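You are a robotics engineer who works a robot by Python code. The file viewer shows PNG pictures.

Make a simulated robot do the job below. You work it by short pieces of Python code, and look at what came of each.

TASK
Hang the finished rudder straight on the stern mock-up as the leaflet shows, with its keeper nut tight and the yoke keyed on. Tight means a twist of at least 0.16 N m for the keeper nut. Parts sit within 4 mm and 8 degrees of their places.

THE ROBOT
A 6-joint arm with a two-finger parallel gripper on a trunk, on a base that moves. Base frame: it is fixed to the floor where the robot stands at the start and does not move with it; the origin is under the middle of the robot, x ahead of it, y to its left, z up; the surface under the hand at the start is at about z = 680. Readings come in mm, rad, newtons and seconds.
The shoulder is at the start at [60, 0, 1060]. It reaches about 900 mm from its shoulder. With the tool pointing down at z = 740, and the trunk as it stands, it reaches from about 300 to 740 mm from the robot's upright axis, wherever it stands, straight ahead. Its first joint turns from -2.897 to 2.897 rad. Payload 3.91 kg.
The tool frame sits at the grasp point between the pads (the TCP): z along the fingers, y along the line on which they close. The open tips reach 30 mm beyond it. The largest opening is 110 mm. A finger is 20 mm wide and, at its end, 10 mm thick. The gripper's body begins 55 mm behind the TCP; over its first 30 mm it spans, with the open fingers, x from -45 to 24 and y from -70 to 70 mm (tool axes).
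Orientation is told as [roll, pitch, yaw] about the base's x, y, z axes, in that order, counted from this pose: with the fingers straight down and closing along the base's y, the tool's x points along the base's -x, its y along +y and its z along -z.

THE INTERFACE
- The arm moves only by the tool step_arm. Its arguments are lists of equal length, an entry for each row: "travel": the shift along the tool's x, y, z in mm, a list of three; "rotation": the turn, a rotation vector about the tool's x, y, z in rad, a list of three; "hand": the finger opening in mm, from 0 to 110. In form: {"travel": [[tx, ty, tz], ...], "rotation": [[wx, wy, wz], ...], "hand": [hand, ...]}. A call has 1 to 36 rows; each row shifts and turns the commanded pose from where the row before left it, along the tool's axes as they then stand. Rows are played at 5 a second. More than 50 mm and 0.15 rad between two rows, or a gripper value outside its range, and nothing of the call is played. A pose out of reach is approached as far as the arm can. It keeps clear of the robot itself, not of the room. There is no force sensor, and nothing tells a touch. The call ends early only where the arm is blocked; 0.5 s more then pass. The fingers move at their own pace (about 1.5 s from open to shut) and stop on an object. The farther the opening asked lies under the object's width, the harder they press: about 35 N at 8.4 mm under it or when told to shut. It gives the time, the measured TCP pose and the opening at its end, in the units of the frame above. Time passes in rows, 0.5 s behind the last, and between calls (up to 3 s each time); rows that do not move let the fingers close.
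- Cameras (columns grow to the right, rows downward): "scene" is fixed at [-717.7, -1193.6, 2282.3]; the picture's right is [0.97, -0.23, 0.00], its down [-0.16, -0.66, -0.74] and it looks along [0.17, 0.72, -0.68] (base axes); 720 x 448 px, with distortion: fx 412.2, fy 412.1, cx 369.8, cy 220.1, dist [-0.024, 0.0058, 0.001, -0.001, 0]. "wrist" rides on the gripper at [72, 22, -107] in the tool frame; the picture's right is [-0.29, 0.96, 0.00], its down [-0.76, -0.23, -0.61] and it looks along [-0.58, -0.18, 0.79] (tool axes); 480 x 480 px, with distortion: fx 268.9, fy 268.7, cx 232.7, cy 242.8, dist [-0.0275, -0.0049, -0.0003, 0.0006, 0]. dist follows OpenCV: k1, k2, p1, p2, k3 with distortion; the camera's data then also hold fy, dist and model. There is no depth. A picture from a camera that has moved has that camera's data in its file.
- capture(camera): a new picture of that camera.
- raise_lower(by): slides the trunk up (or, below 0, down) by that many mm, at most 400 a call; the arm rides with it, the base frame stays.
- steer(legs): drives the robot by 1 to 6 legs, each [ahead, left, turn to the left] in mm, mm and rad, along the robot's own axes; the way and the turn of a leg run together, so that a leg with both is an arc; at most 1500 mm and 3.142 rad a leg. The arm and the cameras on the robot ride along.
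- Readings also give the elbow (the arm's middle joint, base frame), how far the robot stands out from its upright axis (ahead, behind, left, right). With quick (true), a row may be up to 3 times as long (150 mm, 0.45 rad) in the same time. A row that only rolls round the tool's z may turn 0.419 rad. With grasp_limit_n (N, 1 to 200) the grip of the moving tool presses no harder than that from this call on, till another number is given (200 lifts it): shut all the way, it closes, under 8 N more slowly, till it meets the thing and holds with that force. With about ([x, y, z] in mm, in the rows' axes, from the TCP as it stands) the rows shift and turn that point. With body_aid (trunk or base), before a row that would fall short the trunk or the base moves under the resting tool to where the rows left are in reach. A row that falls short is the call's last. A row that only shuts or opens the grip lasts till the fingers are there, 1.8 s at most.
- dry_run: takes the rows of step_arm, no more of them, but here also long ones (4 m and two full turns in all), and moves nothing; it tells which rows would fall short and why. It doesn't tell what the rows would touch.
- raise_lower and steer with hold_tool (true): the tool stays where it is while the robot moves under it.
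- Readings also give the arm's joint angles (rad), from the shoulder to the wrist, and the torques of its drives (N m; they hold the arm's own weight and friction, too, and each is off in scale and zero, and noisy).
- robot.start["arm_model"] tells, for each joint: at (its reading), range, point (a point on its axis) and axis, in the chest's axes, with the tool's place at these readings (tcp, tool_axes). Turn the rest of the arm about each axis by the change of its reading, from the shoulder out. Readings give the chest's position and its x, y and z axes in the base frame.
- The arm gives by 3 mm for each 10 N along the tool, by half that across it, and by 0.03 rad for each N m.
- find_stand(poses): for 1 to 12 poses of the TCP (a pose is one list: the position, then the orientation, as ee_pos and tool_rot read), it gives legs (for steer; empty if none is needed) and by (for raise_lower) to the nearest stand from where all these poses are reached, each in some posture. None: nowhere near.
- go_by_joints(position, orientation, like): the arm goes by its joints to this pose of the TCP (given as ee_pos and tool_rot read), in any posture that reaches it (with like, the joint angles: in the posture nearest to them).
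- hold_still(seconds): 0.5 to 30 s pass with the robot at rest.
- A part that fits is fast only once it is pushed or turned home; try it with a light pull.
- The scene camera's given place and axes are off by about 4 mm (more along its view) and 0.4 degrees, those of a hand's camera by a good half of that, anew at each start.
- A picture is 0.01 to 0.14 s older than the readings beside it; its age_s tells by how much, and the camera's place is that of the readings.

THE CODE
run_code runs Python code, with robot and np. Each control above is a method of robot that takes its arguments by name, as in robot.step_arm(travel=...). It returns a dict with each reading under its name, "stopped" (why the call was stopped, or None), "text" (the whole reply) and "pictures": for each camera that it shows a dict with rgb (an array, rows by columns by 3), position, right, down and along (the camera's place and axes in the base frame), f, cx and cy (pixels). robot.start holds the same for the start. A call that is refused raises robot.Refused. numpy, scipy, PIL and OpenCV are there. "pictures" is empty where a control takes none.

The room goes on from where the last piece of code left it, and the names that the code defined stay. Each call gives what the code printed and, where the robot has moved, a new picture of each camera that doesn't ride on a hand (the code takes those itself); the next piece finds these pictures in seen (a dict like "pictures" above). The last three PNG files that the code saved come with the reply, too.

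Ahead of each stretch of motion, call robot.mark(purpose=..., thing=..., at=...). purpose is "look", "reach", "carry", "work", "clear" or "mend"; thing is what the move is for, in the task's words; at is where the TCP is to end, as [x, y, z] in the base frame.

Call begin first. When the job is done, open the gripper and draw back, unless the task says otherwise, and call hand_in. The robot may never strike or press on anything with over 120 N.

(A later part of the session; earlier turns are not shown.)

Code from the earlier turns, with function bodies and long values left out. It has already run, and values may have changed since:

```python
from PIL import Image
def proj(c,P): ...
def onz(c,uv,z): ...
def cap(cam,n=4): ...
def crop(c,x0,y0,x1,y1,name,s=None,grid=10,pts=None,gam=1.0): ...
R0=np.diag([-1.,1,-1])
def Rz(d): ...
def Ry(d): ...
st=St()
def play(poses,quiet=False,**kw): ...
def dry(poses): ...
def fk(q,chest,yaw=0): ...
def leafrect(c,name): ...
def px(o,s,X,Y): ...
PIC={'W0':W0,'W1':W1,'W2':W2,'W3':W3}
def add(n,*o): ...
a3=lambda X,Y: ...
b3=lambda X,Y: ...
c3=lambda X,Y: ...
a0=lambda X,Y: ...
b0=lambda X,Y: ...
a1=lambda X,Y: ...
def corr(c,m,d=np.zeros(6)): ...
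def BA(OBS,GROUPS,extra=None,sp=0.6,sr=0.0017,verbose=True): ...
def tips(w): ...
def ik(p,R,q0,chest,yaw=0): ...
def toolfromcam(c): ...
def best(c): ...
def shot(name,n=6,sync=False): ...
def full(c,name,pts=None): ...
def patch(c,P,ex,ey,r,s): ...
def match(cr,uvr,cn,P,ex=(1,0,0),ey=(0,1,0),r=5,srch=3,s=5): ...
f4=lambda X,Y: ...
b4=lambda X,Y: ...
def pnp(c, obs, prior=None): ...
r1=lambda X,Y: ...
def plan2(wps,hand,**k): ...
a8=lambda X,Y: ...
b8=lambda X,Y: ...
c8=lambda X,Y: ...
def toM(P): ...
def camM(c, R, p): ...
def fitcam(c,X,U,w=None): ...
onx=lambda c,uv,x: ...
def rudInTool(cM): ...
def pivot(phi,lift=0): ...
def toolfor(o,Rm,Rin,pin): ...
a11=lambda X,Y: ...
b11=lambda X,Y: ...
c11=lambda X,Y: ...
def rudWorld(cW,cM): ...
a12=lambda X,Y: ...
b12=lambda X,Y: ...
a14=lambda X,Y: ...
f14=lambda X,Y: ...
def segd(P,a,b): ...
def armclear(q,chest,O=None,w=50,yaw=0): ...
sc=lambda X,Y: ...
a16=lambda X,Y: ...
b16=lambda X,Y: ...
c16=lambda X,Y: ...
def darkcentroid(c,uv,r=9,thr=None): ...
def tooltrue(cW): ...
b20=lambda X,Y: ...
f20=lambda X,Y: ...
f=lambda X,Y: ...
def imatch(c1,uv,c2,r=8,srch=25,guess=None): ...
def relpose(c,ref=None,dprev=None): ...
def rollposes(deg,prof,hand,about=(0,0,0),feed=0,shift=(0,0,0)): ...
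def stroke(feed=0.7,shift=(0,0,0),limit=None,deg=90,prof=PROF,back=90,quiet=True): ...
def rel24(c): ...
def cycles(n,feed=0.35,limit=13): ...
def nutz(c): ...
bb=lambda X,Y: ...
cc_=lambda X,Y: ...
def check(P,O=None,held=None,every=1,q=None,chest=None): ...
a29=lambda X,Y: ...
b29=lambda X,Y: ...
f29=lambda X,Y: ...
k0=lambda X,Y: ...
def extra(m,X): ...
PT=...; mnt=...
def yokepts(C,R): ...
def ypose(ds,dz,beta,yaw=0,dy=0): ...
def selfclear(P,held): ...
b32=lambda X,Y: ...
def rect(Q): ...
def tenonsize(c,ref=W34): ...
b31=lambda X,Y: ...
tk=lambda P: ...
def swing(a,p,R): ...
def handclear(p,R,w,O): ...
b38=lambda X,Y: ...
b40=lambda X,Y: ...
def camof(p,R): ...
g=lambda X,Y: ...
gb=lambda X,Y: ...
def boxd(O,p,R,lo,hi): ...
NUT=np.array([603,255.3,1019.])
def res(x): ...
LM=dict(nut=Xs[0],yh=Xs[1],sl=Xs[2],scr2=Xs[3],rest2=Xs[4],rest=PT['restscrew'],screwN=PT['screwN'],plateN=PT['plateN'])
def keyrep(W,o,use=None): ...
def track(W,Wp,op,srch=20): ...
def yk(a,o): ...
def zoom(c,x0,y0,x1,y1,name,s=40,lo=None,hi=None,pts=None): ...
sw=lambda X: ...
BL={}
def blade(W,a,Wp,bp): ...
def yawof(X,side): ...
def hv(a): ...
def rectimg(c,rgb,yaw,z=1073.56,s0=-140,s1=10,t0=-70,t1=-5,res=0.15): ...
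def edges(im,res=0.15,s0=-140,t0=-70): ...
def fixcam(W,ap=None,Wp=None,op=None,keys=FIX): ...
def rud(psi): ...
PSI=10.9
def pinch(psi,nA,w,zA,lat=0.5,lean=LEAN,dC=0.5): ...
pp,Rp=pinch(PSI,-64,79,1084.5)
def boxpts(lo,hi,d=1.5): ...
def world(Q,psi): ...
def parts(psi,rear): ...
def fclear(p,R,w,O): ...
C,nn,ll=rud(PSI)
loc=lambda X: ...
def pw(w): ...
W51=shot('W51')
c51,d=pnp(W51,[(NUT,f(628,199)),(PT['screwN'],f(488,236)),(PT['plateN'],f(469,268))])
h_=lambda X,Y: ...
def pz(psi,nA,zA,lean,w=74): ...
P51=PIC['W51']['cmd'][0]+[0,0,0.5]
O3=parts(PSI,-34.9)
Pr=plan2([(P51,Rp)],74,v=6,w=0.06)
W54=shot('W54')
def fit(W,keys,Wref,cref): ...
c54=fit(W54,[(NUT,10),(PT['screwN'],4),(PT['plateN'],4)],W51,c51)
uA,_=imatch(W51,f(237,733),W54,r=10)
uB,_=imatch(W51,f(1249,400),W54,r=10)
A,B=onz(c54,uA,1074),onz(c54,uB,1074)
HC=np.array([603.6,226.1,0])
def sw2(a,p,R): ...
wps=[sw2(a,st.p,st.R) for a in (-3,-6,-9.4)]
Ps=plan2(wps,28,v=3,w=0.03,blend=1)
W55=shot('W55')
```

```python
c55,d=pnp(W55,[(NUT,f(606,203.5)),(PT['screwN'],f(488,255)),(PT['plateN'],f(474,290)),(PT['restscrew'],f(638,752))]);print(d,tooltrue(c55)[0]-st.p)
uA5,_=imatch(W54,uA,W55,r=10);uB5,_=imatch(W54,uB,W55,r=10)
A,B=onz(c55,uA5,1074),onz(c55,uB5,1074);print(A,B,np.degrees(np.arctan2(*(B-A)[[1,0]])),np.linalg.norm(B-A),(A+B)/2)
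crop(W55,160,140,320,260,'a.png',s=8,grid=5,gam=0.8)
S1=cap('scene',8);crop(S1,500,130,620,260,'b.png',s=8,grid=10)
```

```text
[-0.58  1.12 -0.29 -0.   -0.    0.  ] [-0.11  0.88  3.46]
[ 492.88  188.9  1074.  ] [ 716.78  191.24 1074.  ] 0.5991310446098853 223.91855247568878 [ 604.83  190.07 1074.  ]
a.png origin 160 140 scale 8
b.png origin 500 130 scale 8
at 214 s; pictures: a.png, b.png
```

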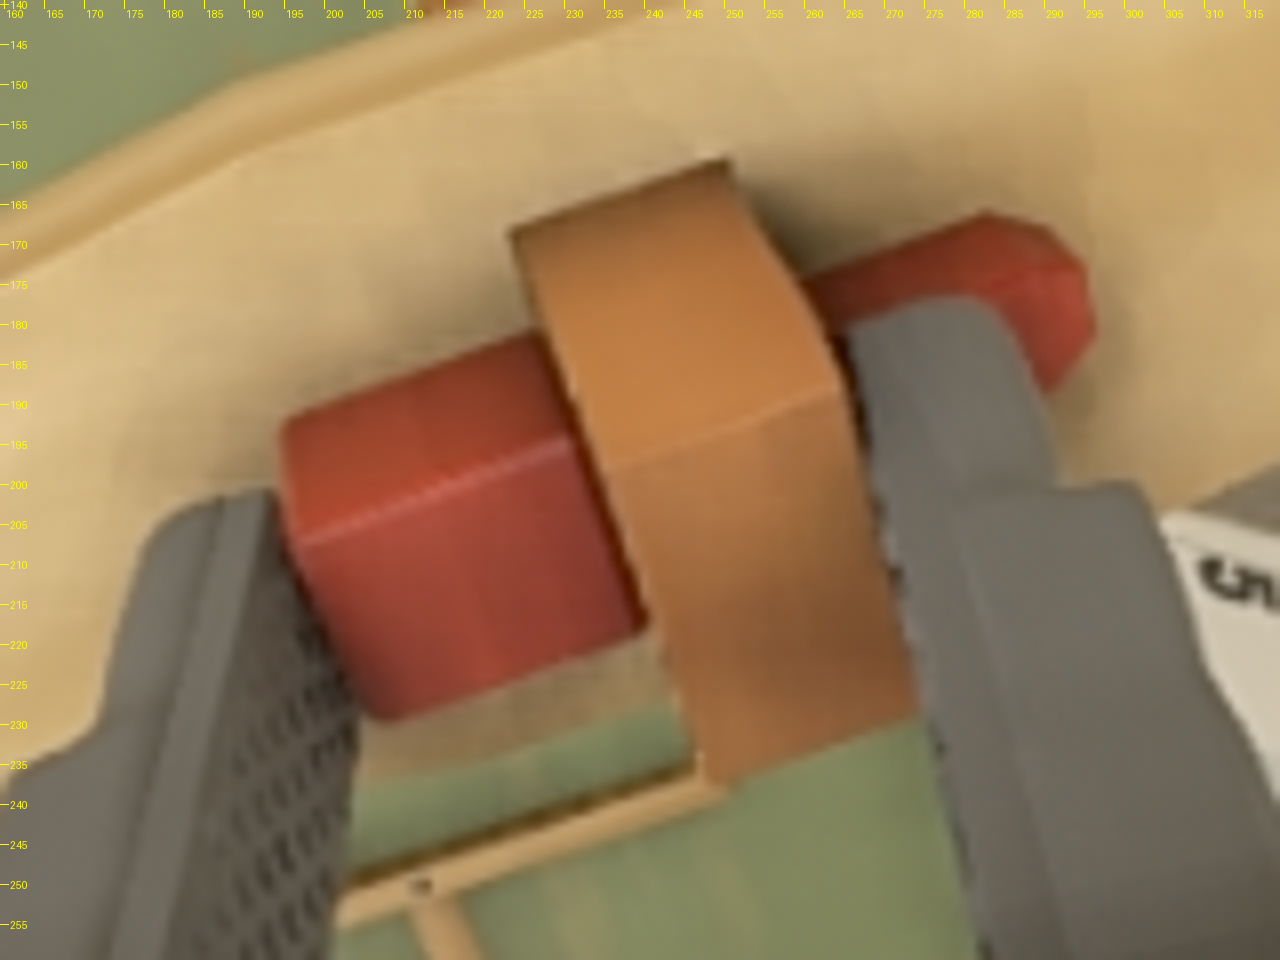

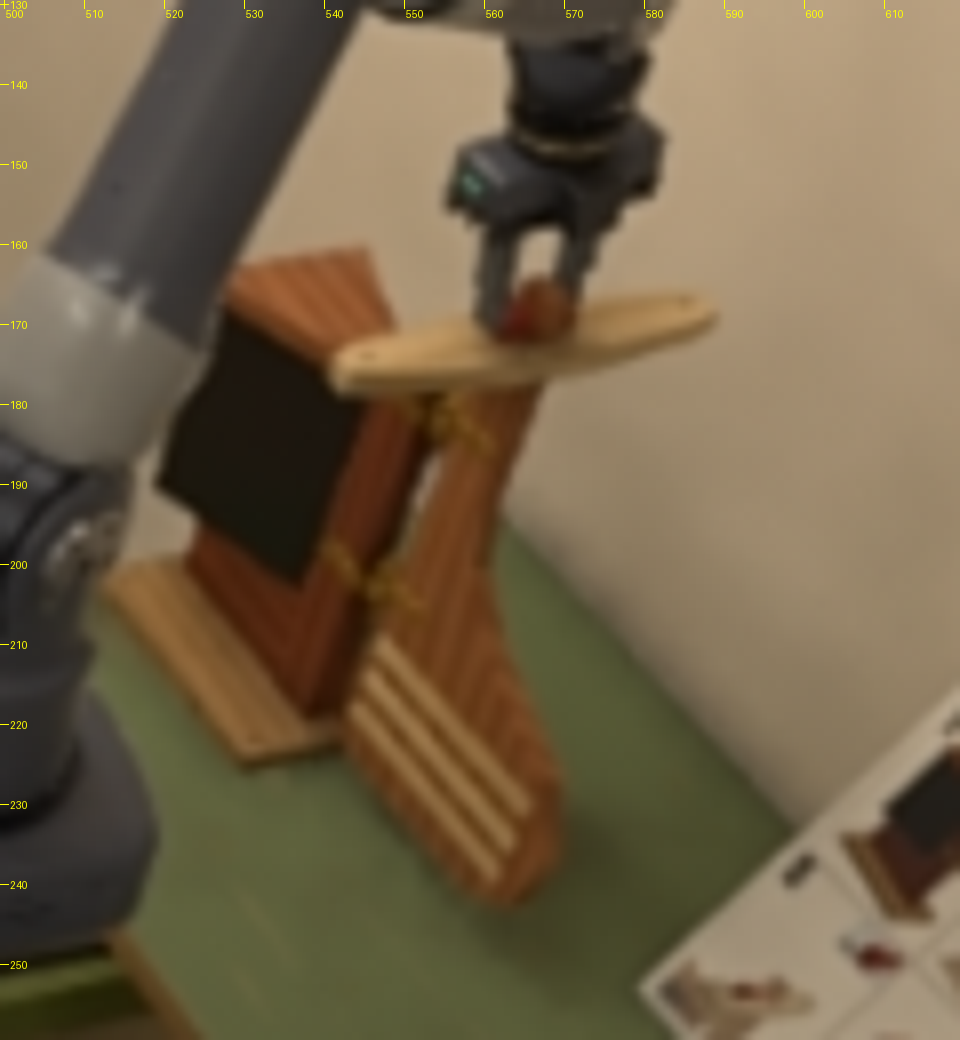

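```python
pT_,RT_=sw2(-0.6,st.p,st.R)
pE=np.array([490,150,1200.]);RE=Rz(-70)@Ry(0)@R0
Pout=plan2([(pT_+[-4,0,45],RT_),(pE,RE)],62,v=30,blend=14,start=(pT_,RT_,62))
O4=parts(1.2,-29.6)
for p,R,h in Pout: print(p.round(0),{k:float(v) for k,v in fclear(p,R,h,O4).items()})
_=check(Pout,every=3);dry(Pout)
cE=camof(pE,RE)
for nm,X in dict(stripe=[599,40,812],corner=[615,37,829],tenon=[604,190,1108],nut=NUT,yh=[492,189,1074],yf=[716,191,1074],lowG=PT['lowG'],screwN=PT['screwN'],rest=PT['restscrew']).items(): print(nm,(proj(cE,X)[0]*3).round())
```

```text
[ 590.  189. 1122.] {'tenon': 10.8, 'head': 10.7, 'shank': 13.1, 'yoke': 13.3}
[ 588.  189. 1141.] {'tenon': 15.2, 'head': 19.3, 'shank': 32.3, 'yoke': 32.5}
[ 579.  186. 1163.] {'tenon': 32.4, 'head': 43.4, 'shank': 53.9, 'yoke': 55.1}
[ 557.  177. 1173.] {'tenon': 40.9, 'head': 55.2, 'shank': 62.2, 'yoke': 65.9}
[ 535.  168. 1182.] {'tenon': 53.0, 'head': 63.5, 'shank': 73.4, 'yoke': 76.5}
[ 512.  159. 1191.] {'tenon': 71.8, 'head': 75.3, 'shank': 90.3, 'yoke': 87.3}
[ 496.  152. 1198.] {'tenon': 88.1, 'head': 88.3, 'shank': 105.5, 'yoke': 95.9}
[ 490.  150. 1200.] {'tenon': 93.9, 'head': 93.2, 'shank': 110.9, 'yoke': 97.9}
[ 590.  189. 1122.]  [-0.37  0.49  0.    1.5  -0.07  1.    1.97] fing 12 body 68 hand 89
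[ 557.  177. 1173.]  [-0.36  0.36  0.    1.5  -0.04  1.17  1.83] fing 38 body 123 hand 145
[ 496.  152. 1198.]  [-0.34  0.22  0.    1.59 -0.    1.32  1.59] fing 84 body 151 hand 188
[ 490.  150. 1200.]  [-0.34  0.21  0.    1.6  -0.    1.34  1.57] fing 90 body 154 hand 192
every row is in reach
stripe [860. 493.]
corner [890. 509.]
tenon [1200.  352.]
nut [1129.   29.]
yh [716. 298.]
yf [1519.  353.]
lowG [947. 135.]
screwN [802. 108.]
rest [715. 624.]
at 216 s; pictures: scene
```

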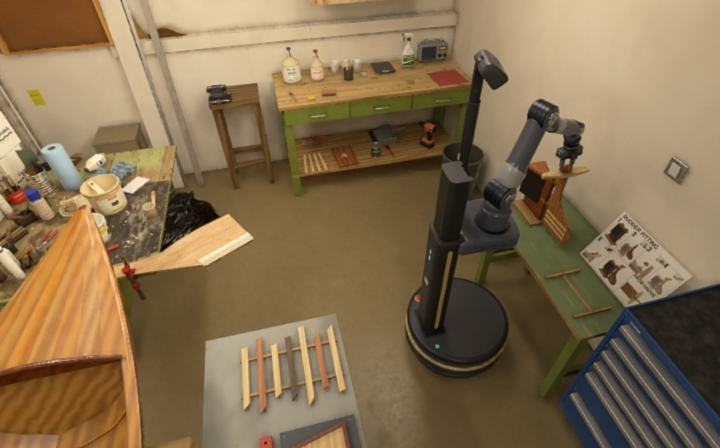

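```python
robot.mark(purpose='work',thing='rudder',at=list(pT_.round(0)))
play([(pT_,RT_,28)])
robot.mark(purpose='clear',thing='key',at=list(pE))
play([(pT_,RT_,62)]+Pout)
W56=shot('W56',12);full(W56,'b.png',[])
crop(W56,330,70,470,170,'a.png',s=9,grid=5,gam=0.85)
```

```text
t 216.8 stopped None pos [ 589.5  190.  1117.3] err [-1.14  0.95  1.52] rot err(deg) [-0.12  0.49  0.12] grip 40.6
  q [-0.386, 0.492, 0.0, 1.499, -0.072, 0.995, 1.967] tq [-0.38, -13.25, 0.42, -5.87, -0.21, -0.34, 0.12] chest [86.0, 26.8, 1149.4]
t 220.0 stopped None pos [ 488.8  151.6 1200.9] err [-1.2  1.6  0.9] rot err(deg) [-0.24  0.16  0.1 ] grip 61.5
  q [-0.356, 0.208, 0.0, 1.593, 0.0, 1.342, 1.571] tq [0.44, -9.24, 0.38, -5.91, -0.1, -0.04, 0.01] chest [84.9, 26.0, 1150.1]
W56 cam-tool [ 490.31  150.28 1201.37] -cmd [0.31 0.28 1.37] [-0.14  0.13  0.14] | read-cmd [-1.2  1.6  0.9] [-0.24  0.16  0.1 ]
b.png origin 0 0 scale 3
a.png origin 330 70 scale 9
at 220 s; pictures: scene, b.png, a.png
```

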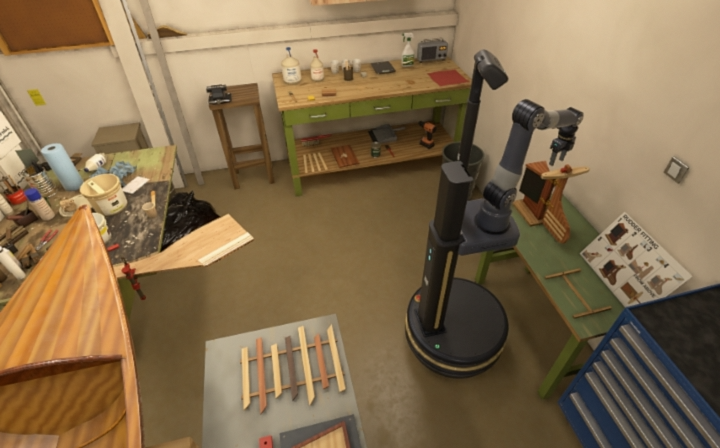

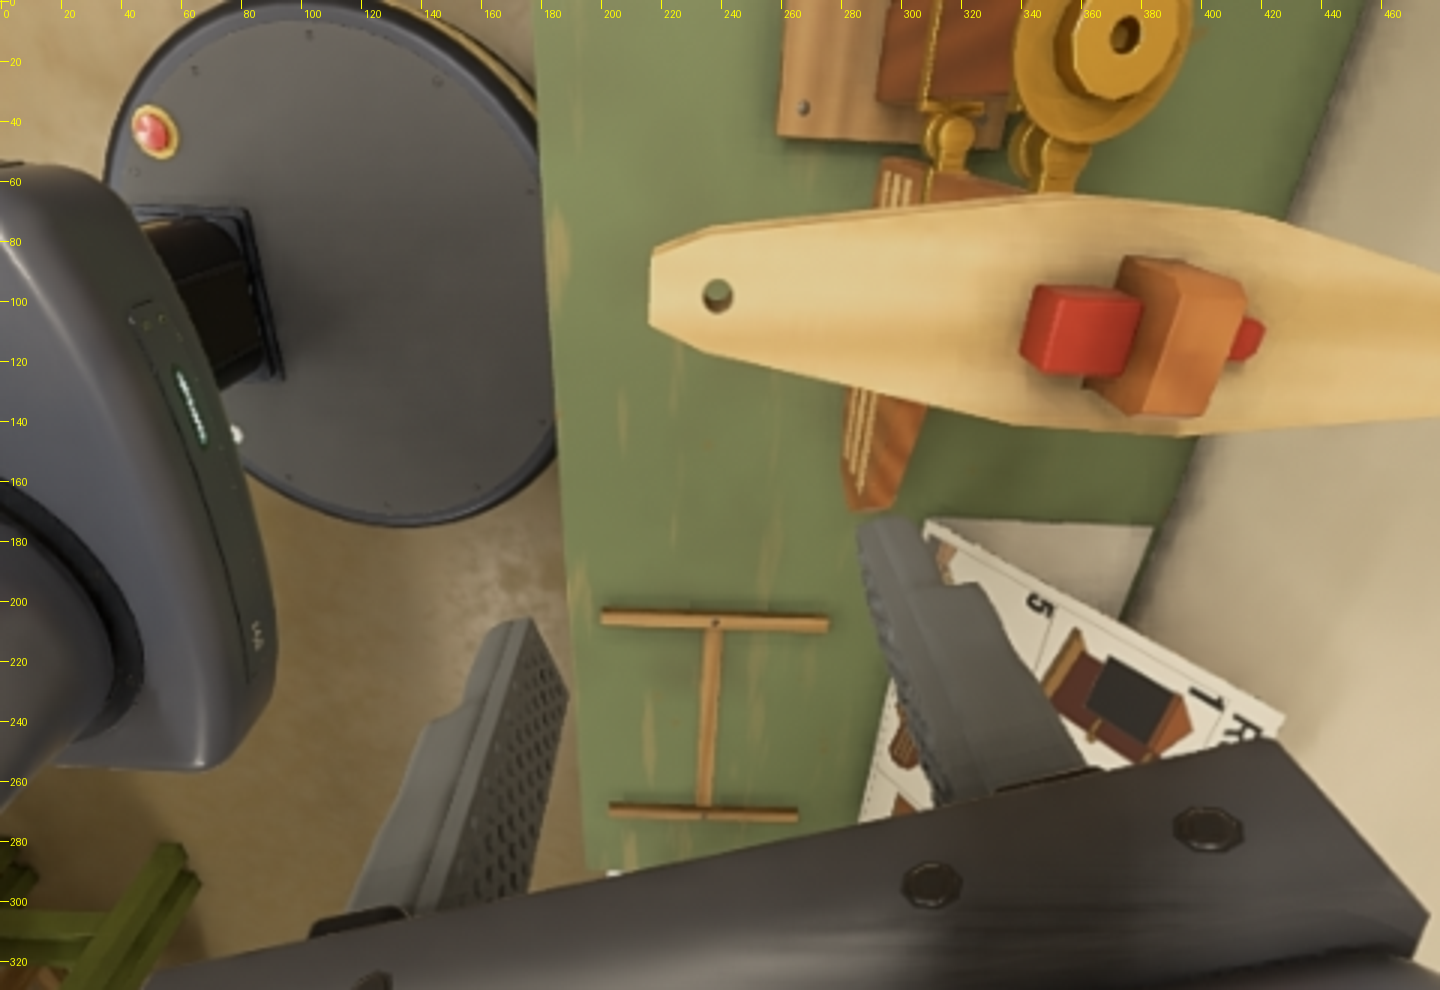

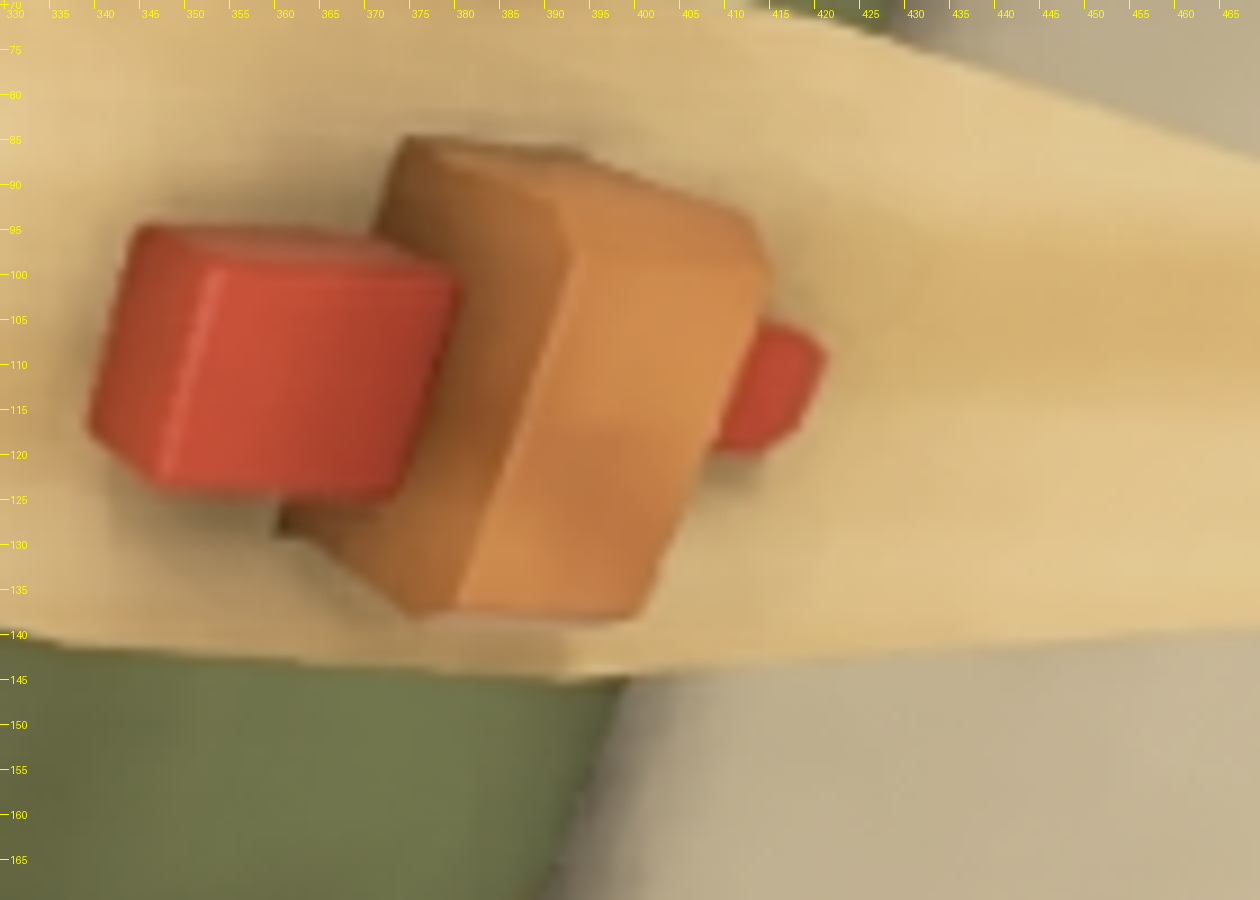

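```python
c56,d=pnp(W56,[(NUT,f(1126,35)),(PT['screwN'],f(804,108)),(PT['plateN'],f(779,134)),(PT['restscrew'],f(715,623))]);print(d)
for k,u in dict(st=f(861,495),co=f(890,508)).items():
    X=onz(c56,u,BL[k][2]);print(k,X,'yaw %.2f'%yawof(X,-1 if k=='st' else 1))
C,nn,ll=rud(1.0);h_=lambda X,Y:px((330,70),9,X,Y)
for nm,u,z in [('tenTop N+',(577,258),1108.3),('tenTop F+',(775,270),1108.3),('tenTop N-',(457,605),1108.3),('tenTop F-',(643,608),1108.3),('headTop R+',(215,268),1093),('headTop F+',(463,278),1093),('headTop F-',(397,500),1093),('headTop R-',(160,488),1093),('headBot R+',(138,222),1074),('slot N+',(402,135),1074),('slot N-',(274,537),1074)]:
    print(nm,loc(onz(c56,h_(*u),z)))
print('yoke hole',loc(onz(c56,f(717,296),1074)))
crop(W56,270,0,410,75,'a.png',s=9,grid=10,gam=0.85)
S2=cap('scene',8);S0=robot.start['pictures']['scene']
Image.fromarray(np.vstack([S0['rgb'],S2['rgb']])).resize((1080,1344),Image.BICUBIC).save('b.png')
crop(S2,500,120,700,330,'c.png',s=5,grid=0)
```

```text
[ 0.53  0.96  0.53 -0.   -0.    0.  ]
st [599.63  38.6  812.05] yaw 1.15
co [615.38  37.69 828.6 ] yaw 1.28
tenTop N+ [  -8.01   12.49 1108.3 ]
tenTop F+ [   7.52   12.63 1108.3 ]
tenTop N- [  -7.9   -13.17 1108.3 ]
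tenTop F- [   7.55  -12.56 1108.3 ]
headTop R+ [ -28.94    7.97 1093.  ]
headTop F+ [  -8.44    8.38 1093.  ]
headTop F- [  -7.88   -8.89 1093.  ]
headTop R- [ -28.51   -8.99 1093.  ]
headBot R+ [ -28.94    8.38 1074.  ]
slot N+ [  -8.09   16.28 1074.  ]
slot N- [  -8.65  -17.06 1074.  ]
yoke hole [-111.79    1.71 1074.  ]
a.png origin 270 0 scale 9
c.png origin 500 120 scale 5
at 220 s; pictures: a.png, b.png, c.png
```

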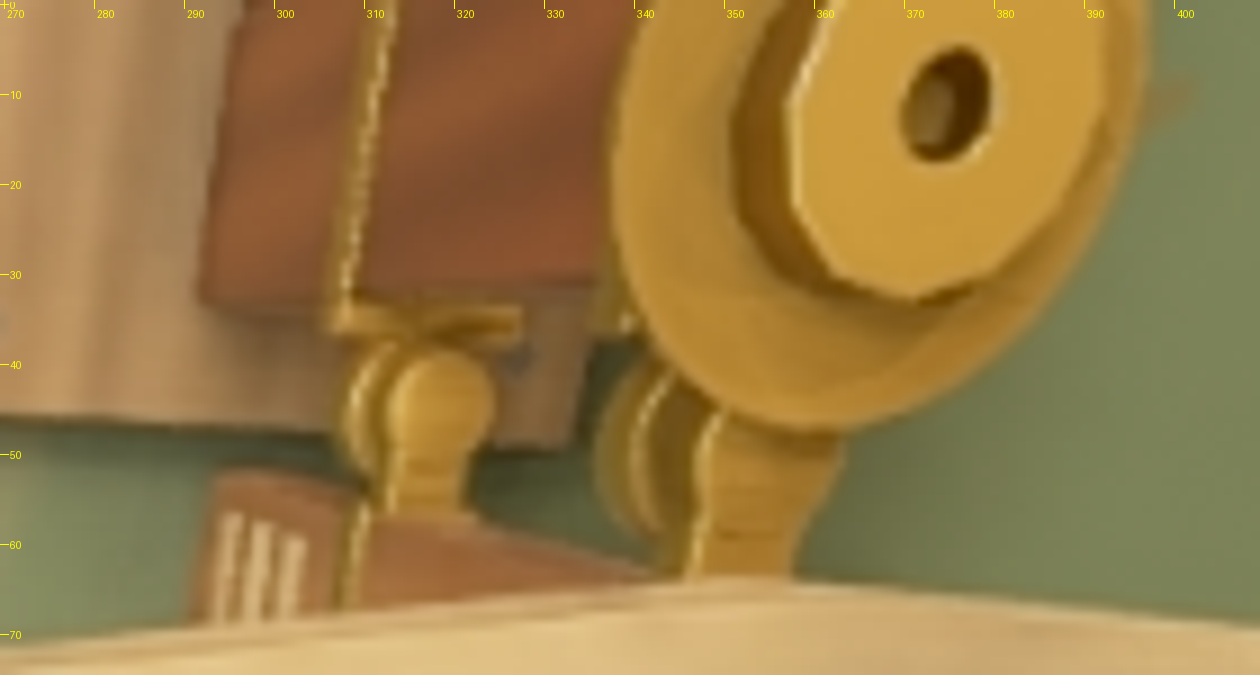

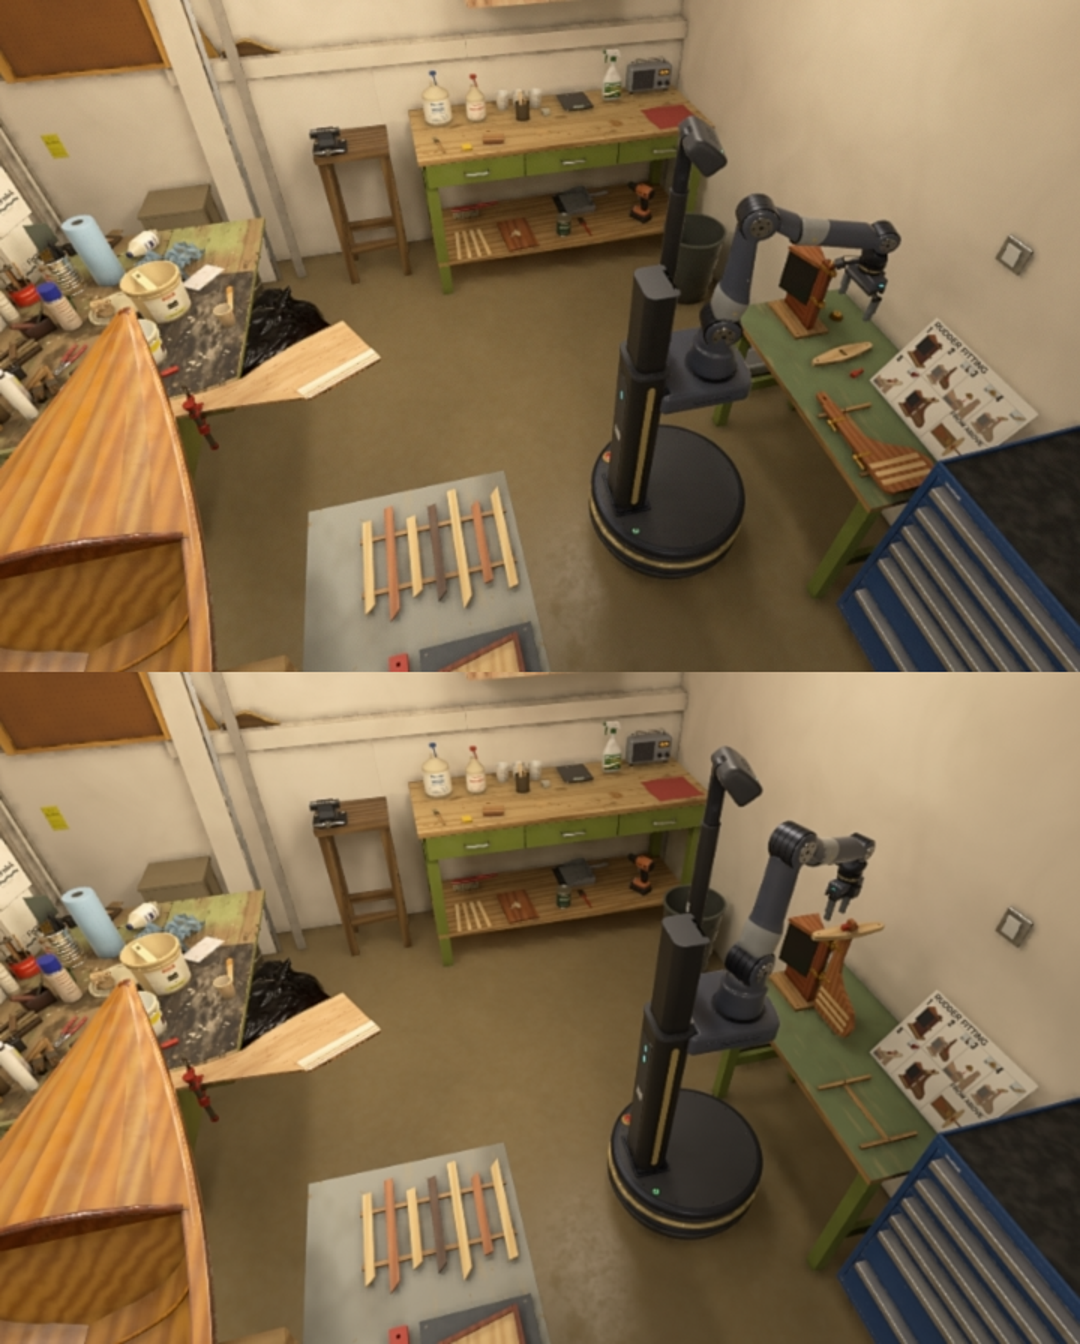

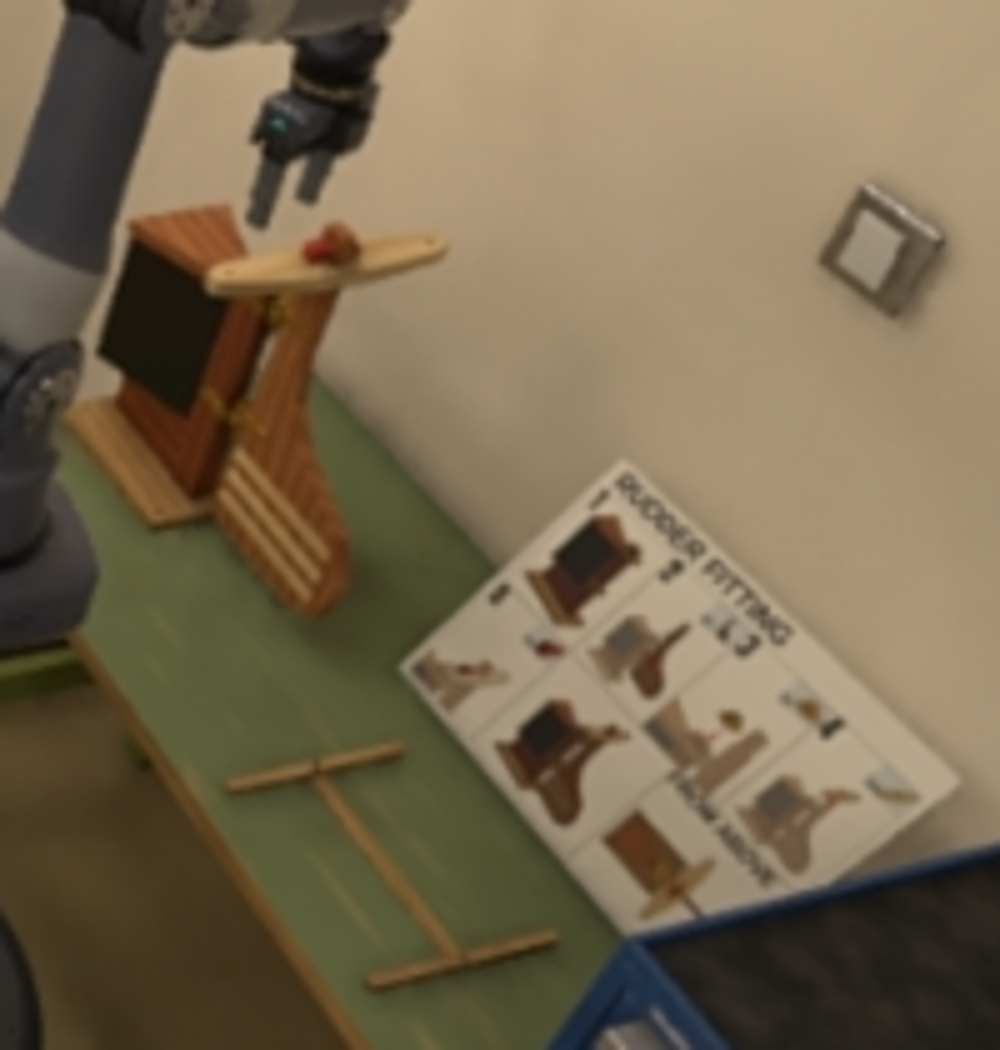

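Request:
hand_in()

```text
Handed in.
```

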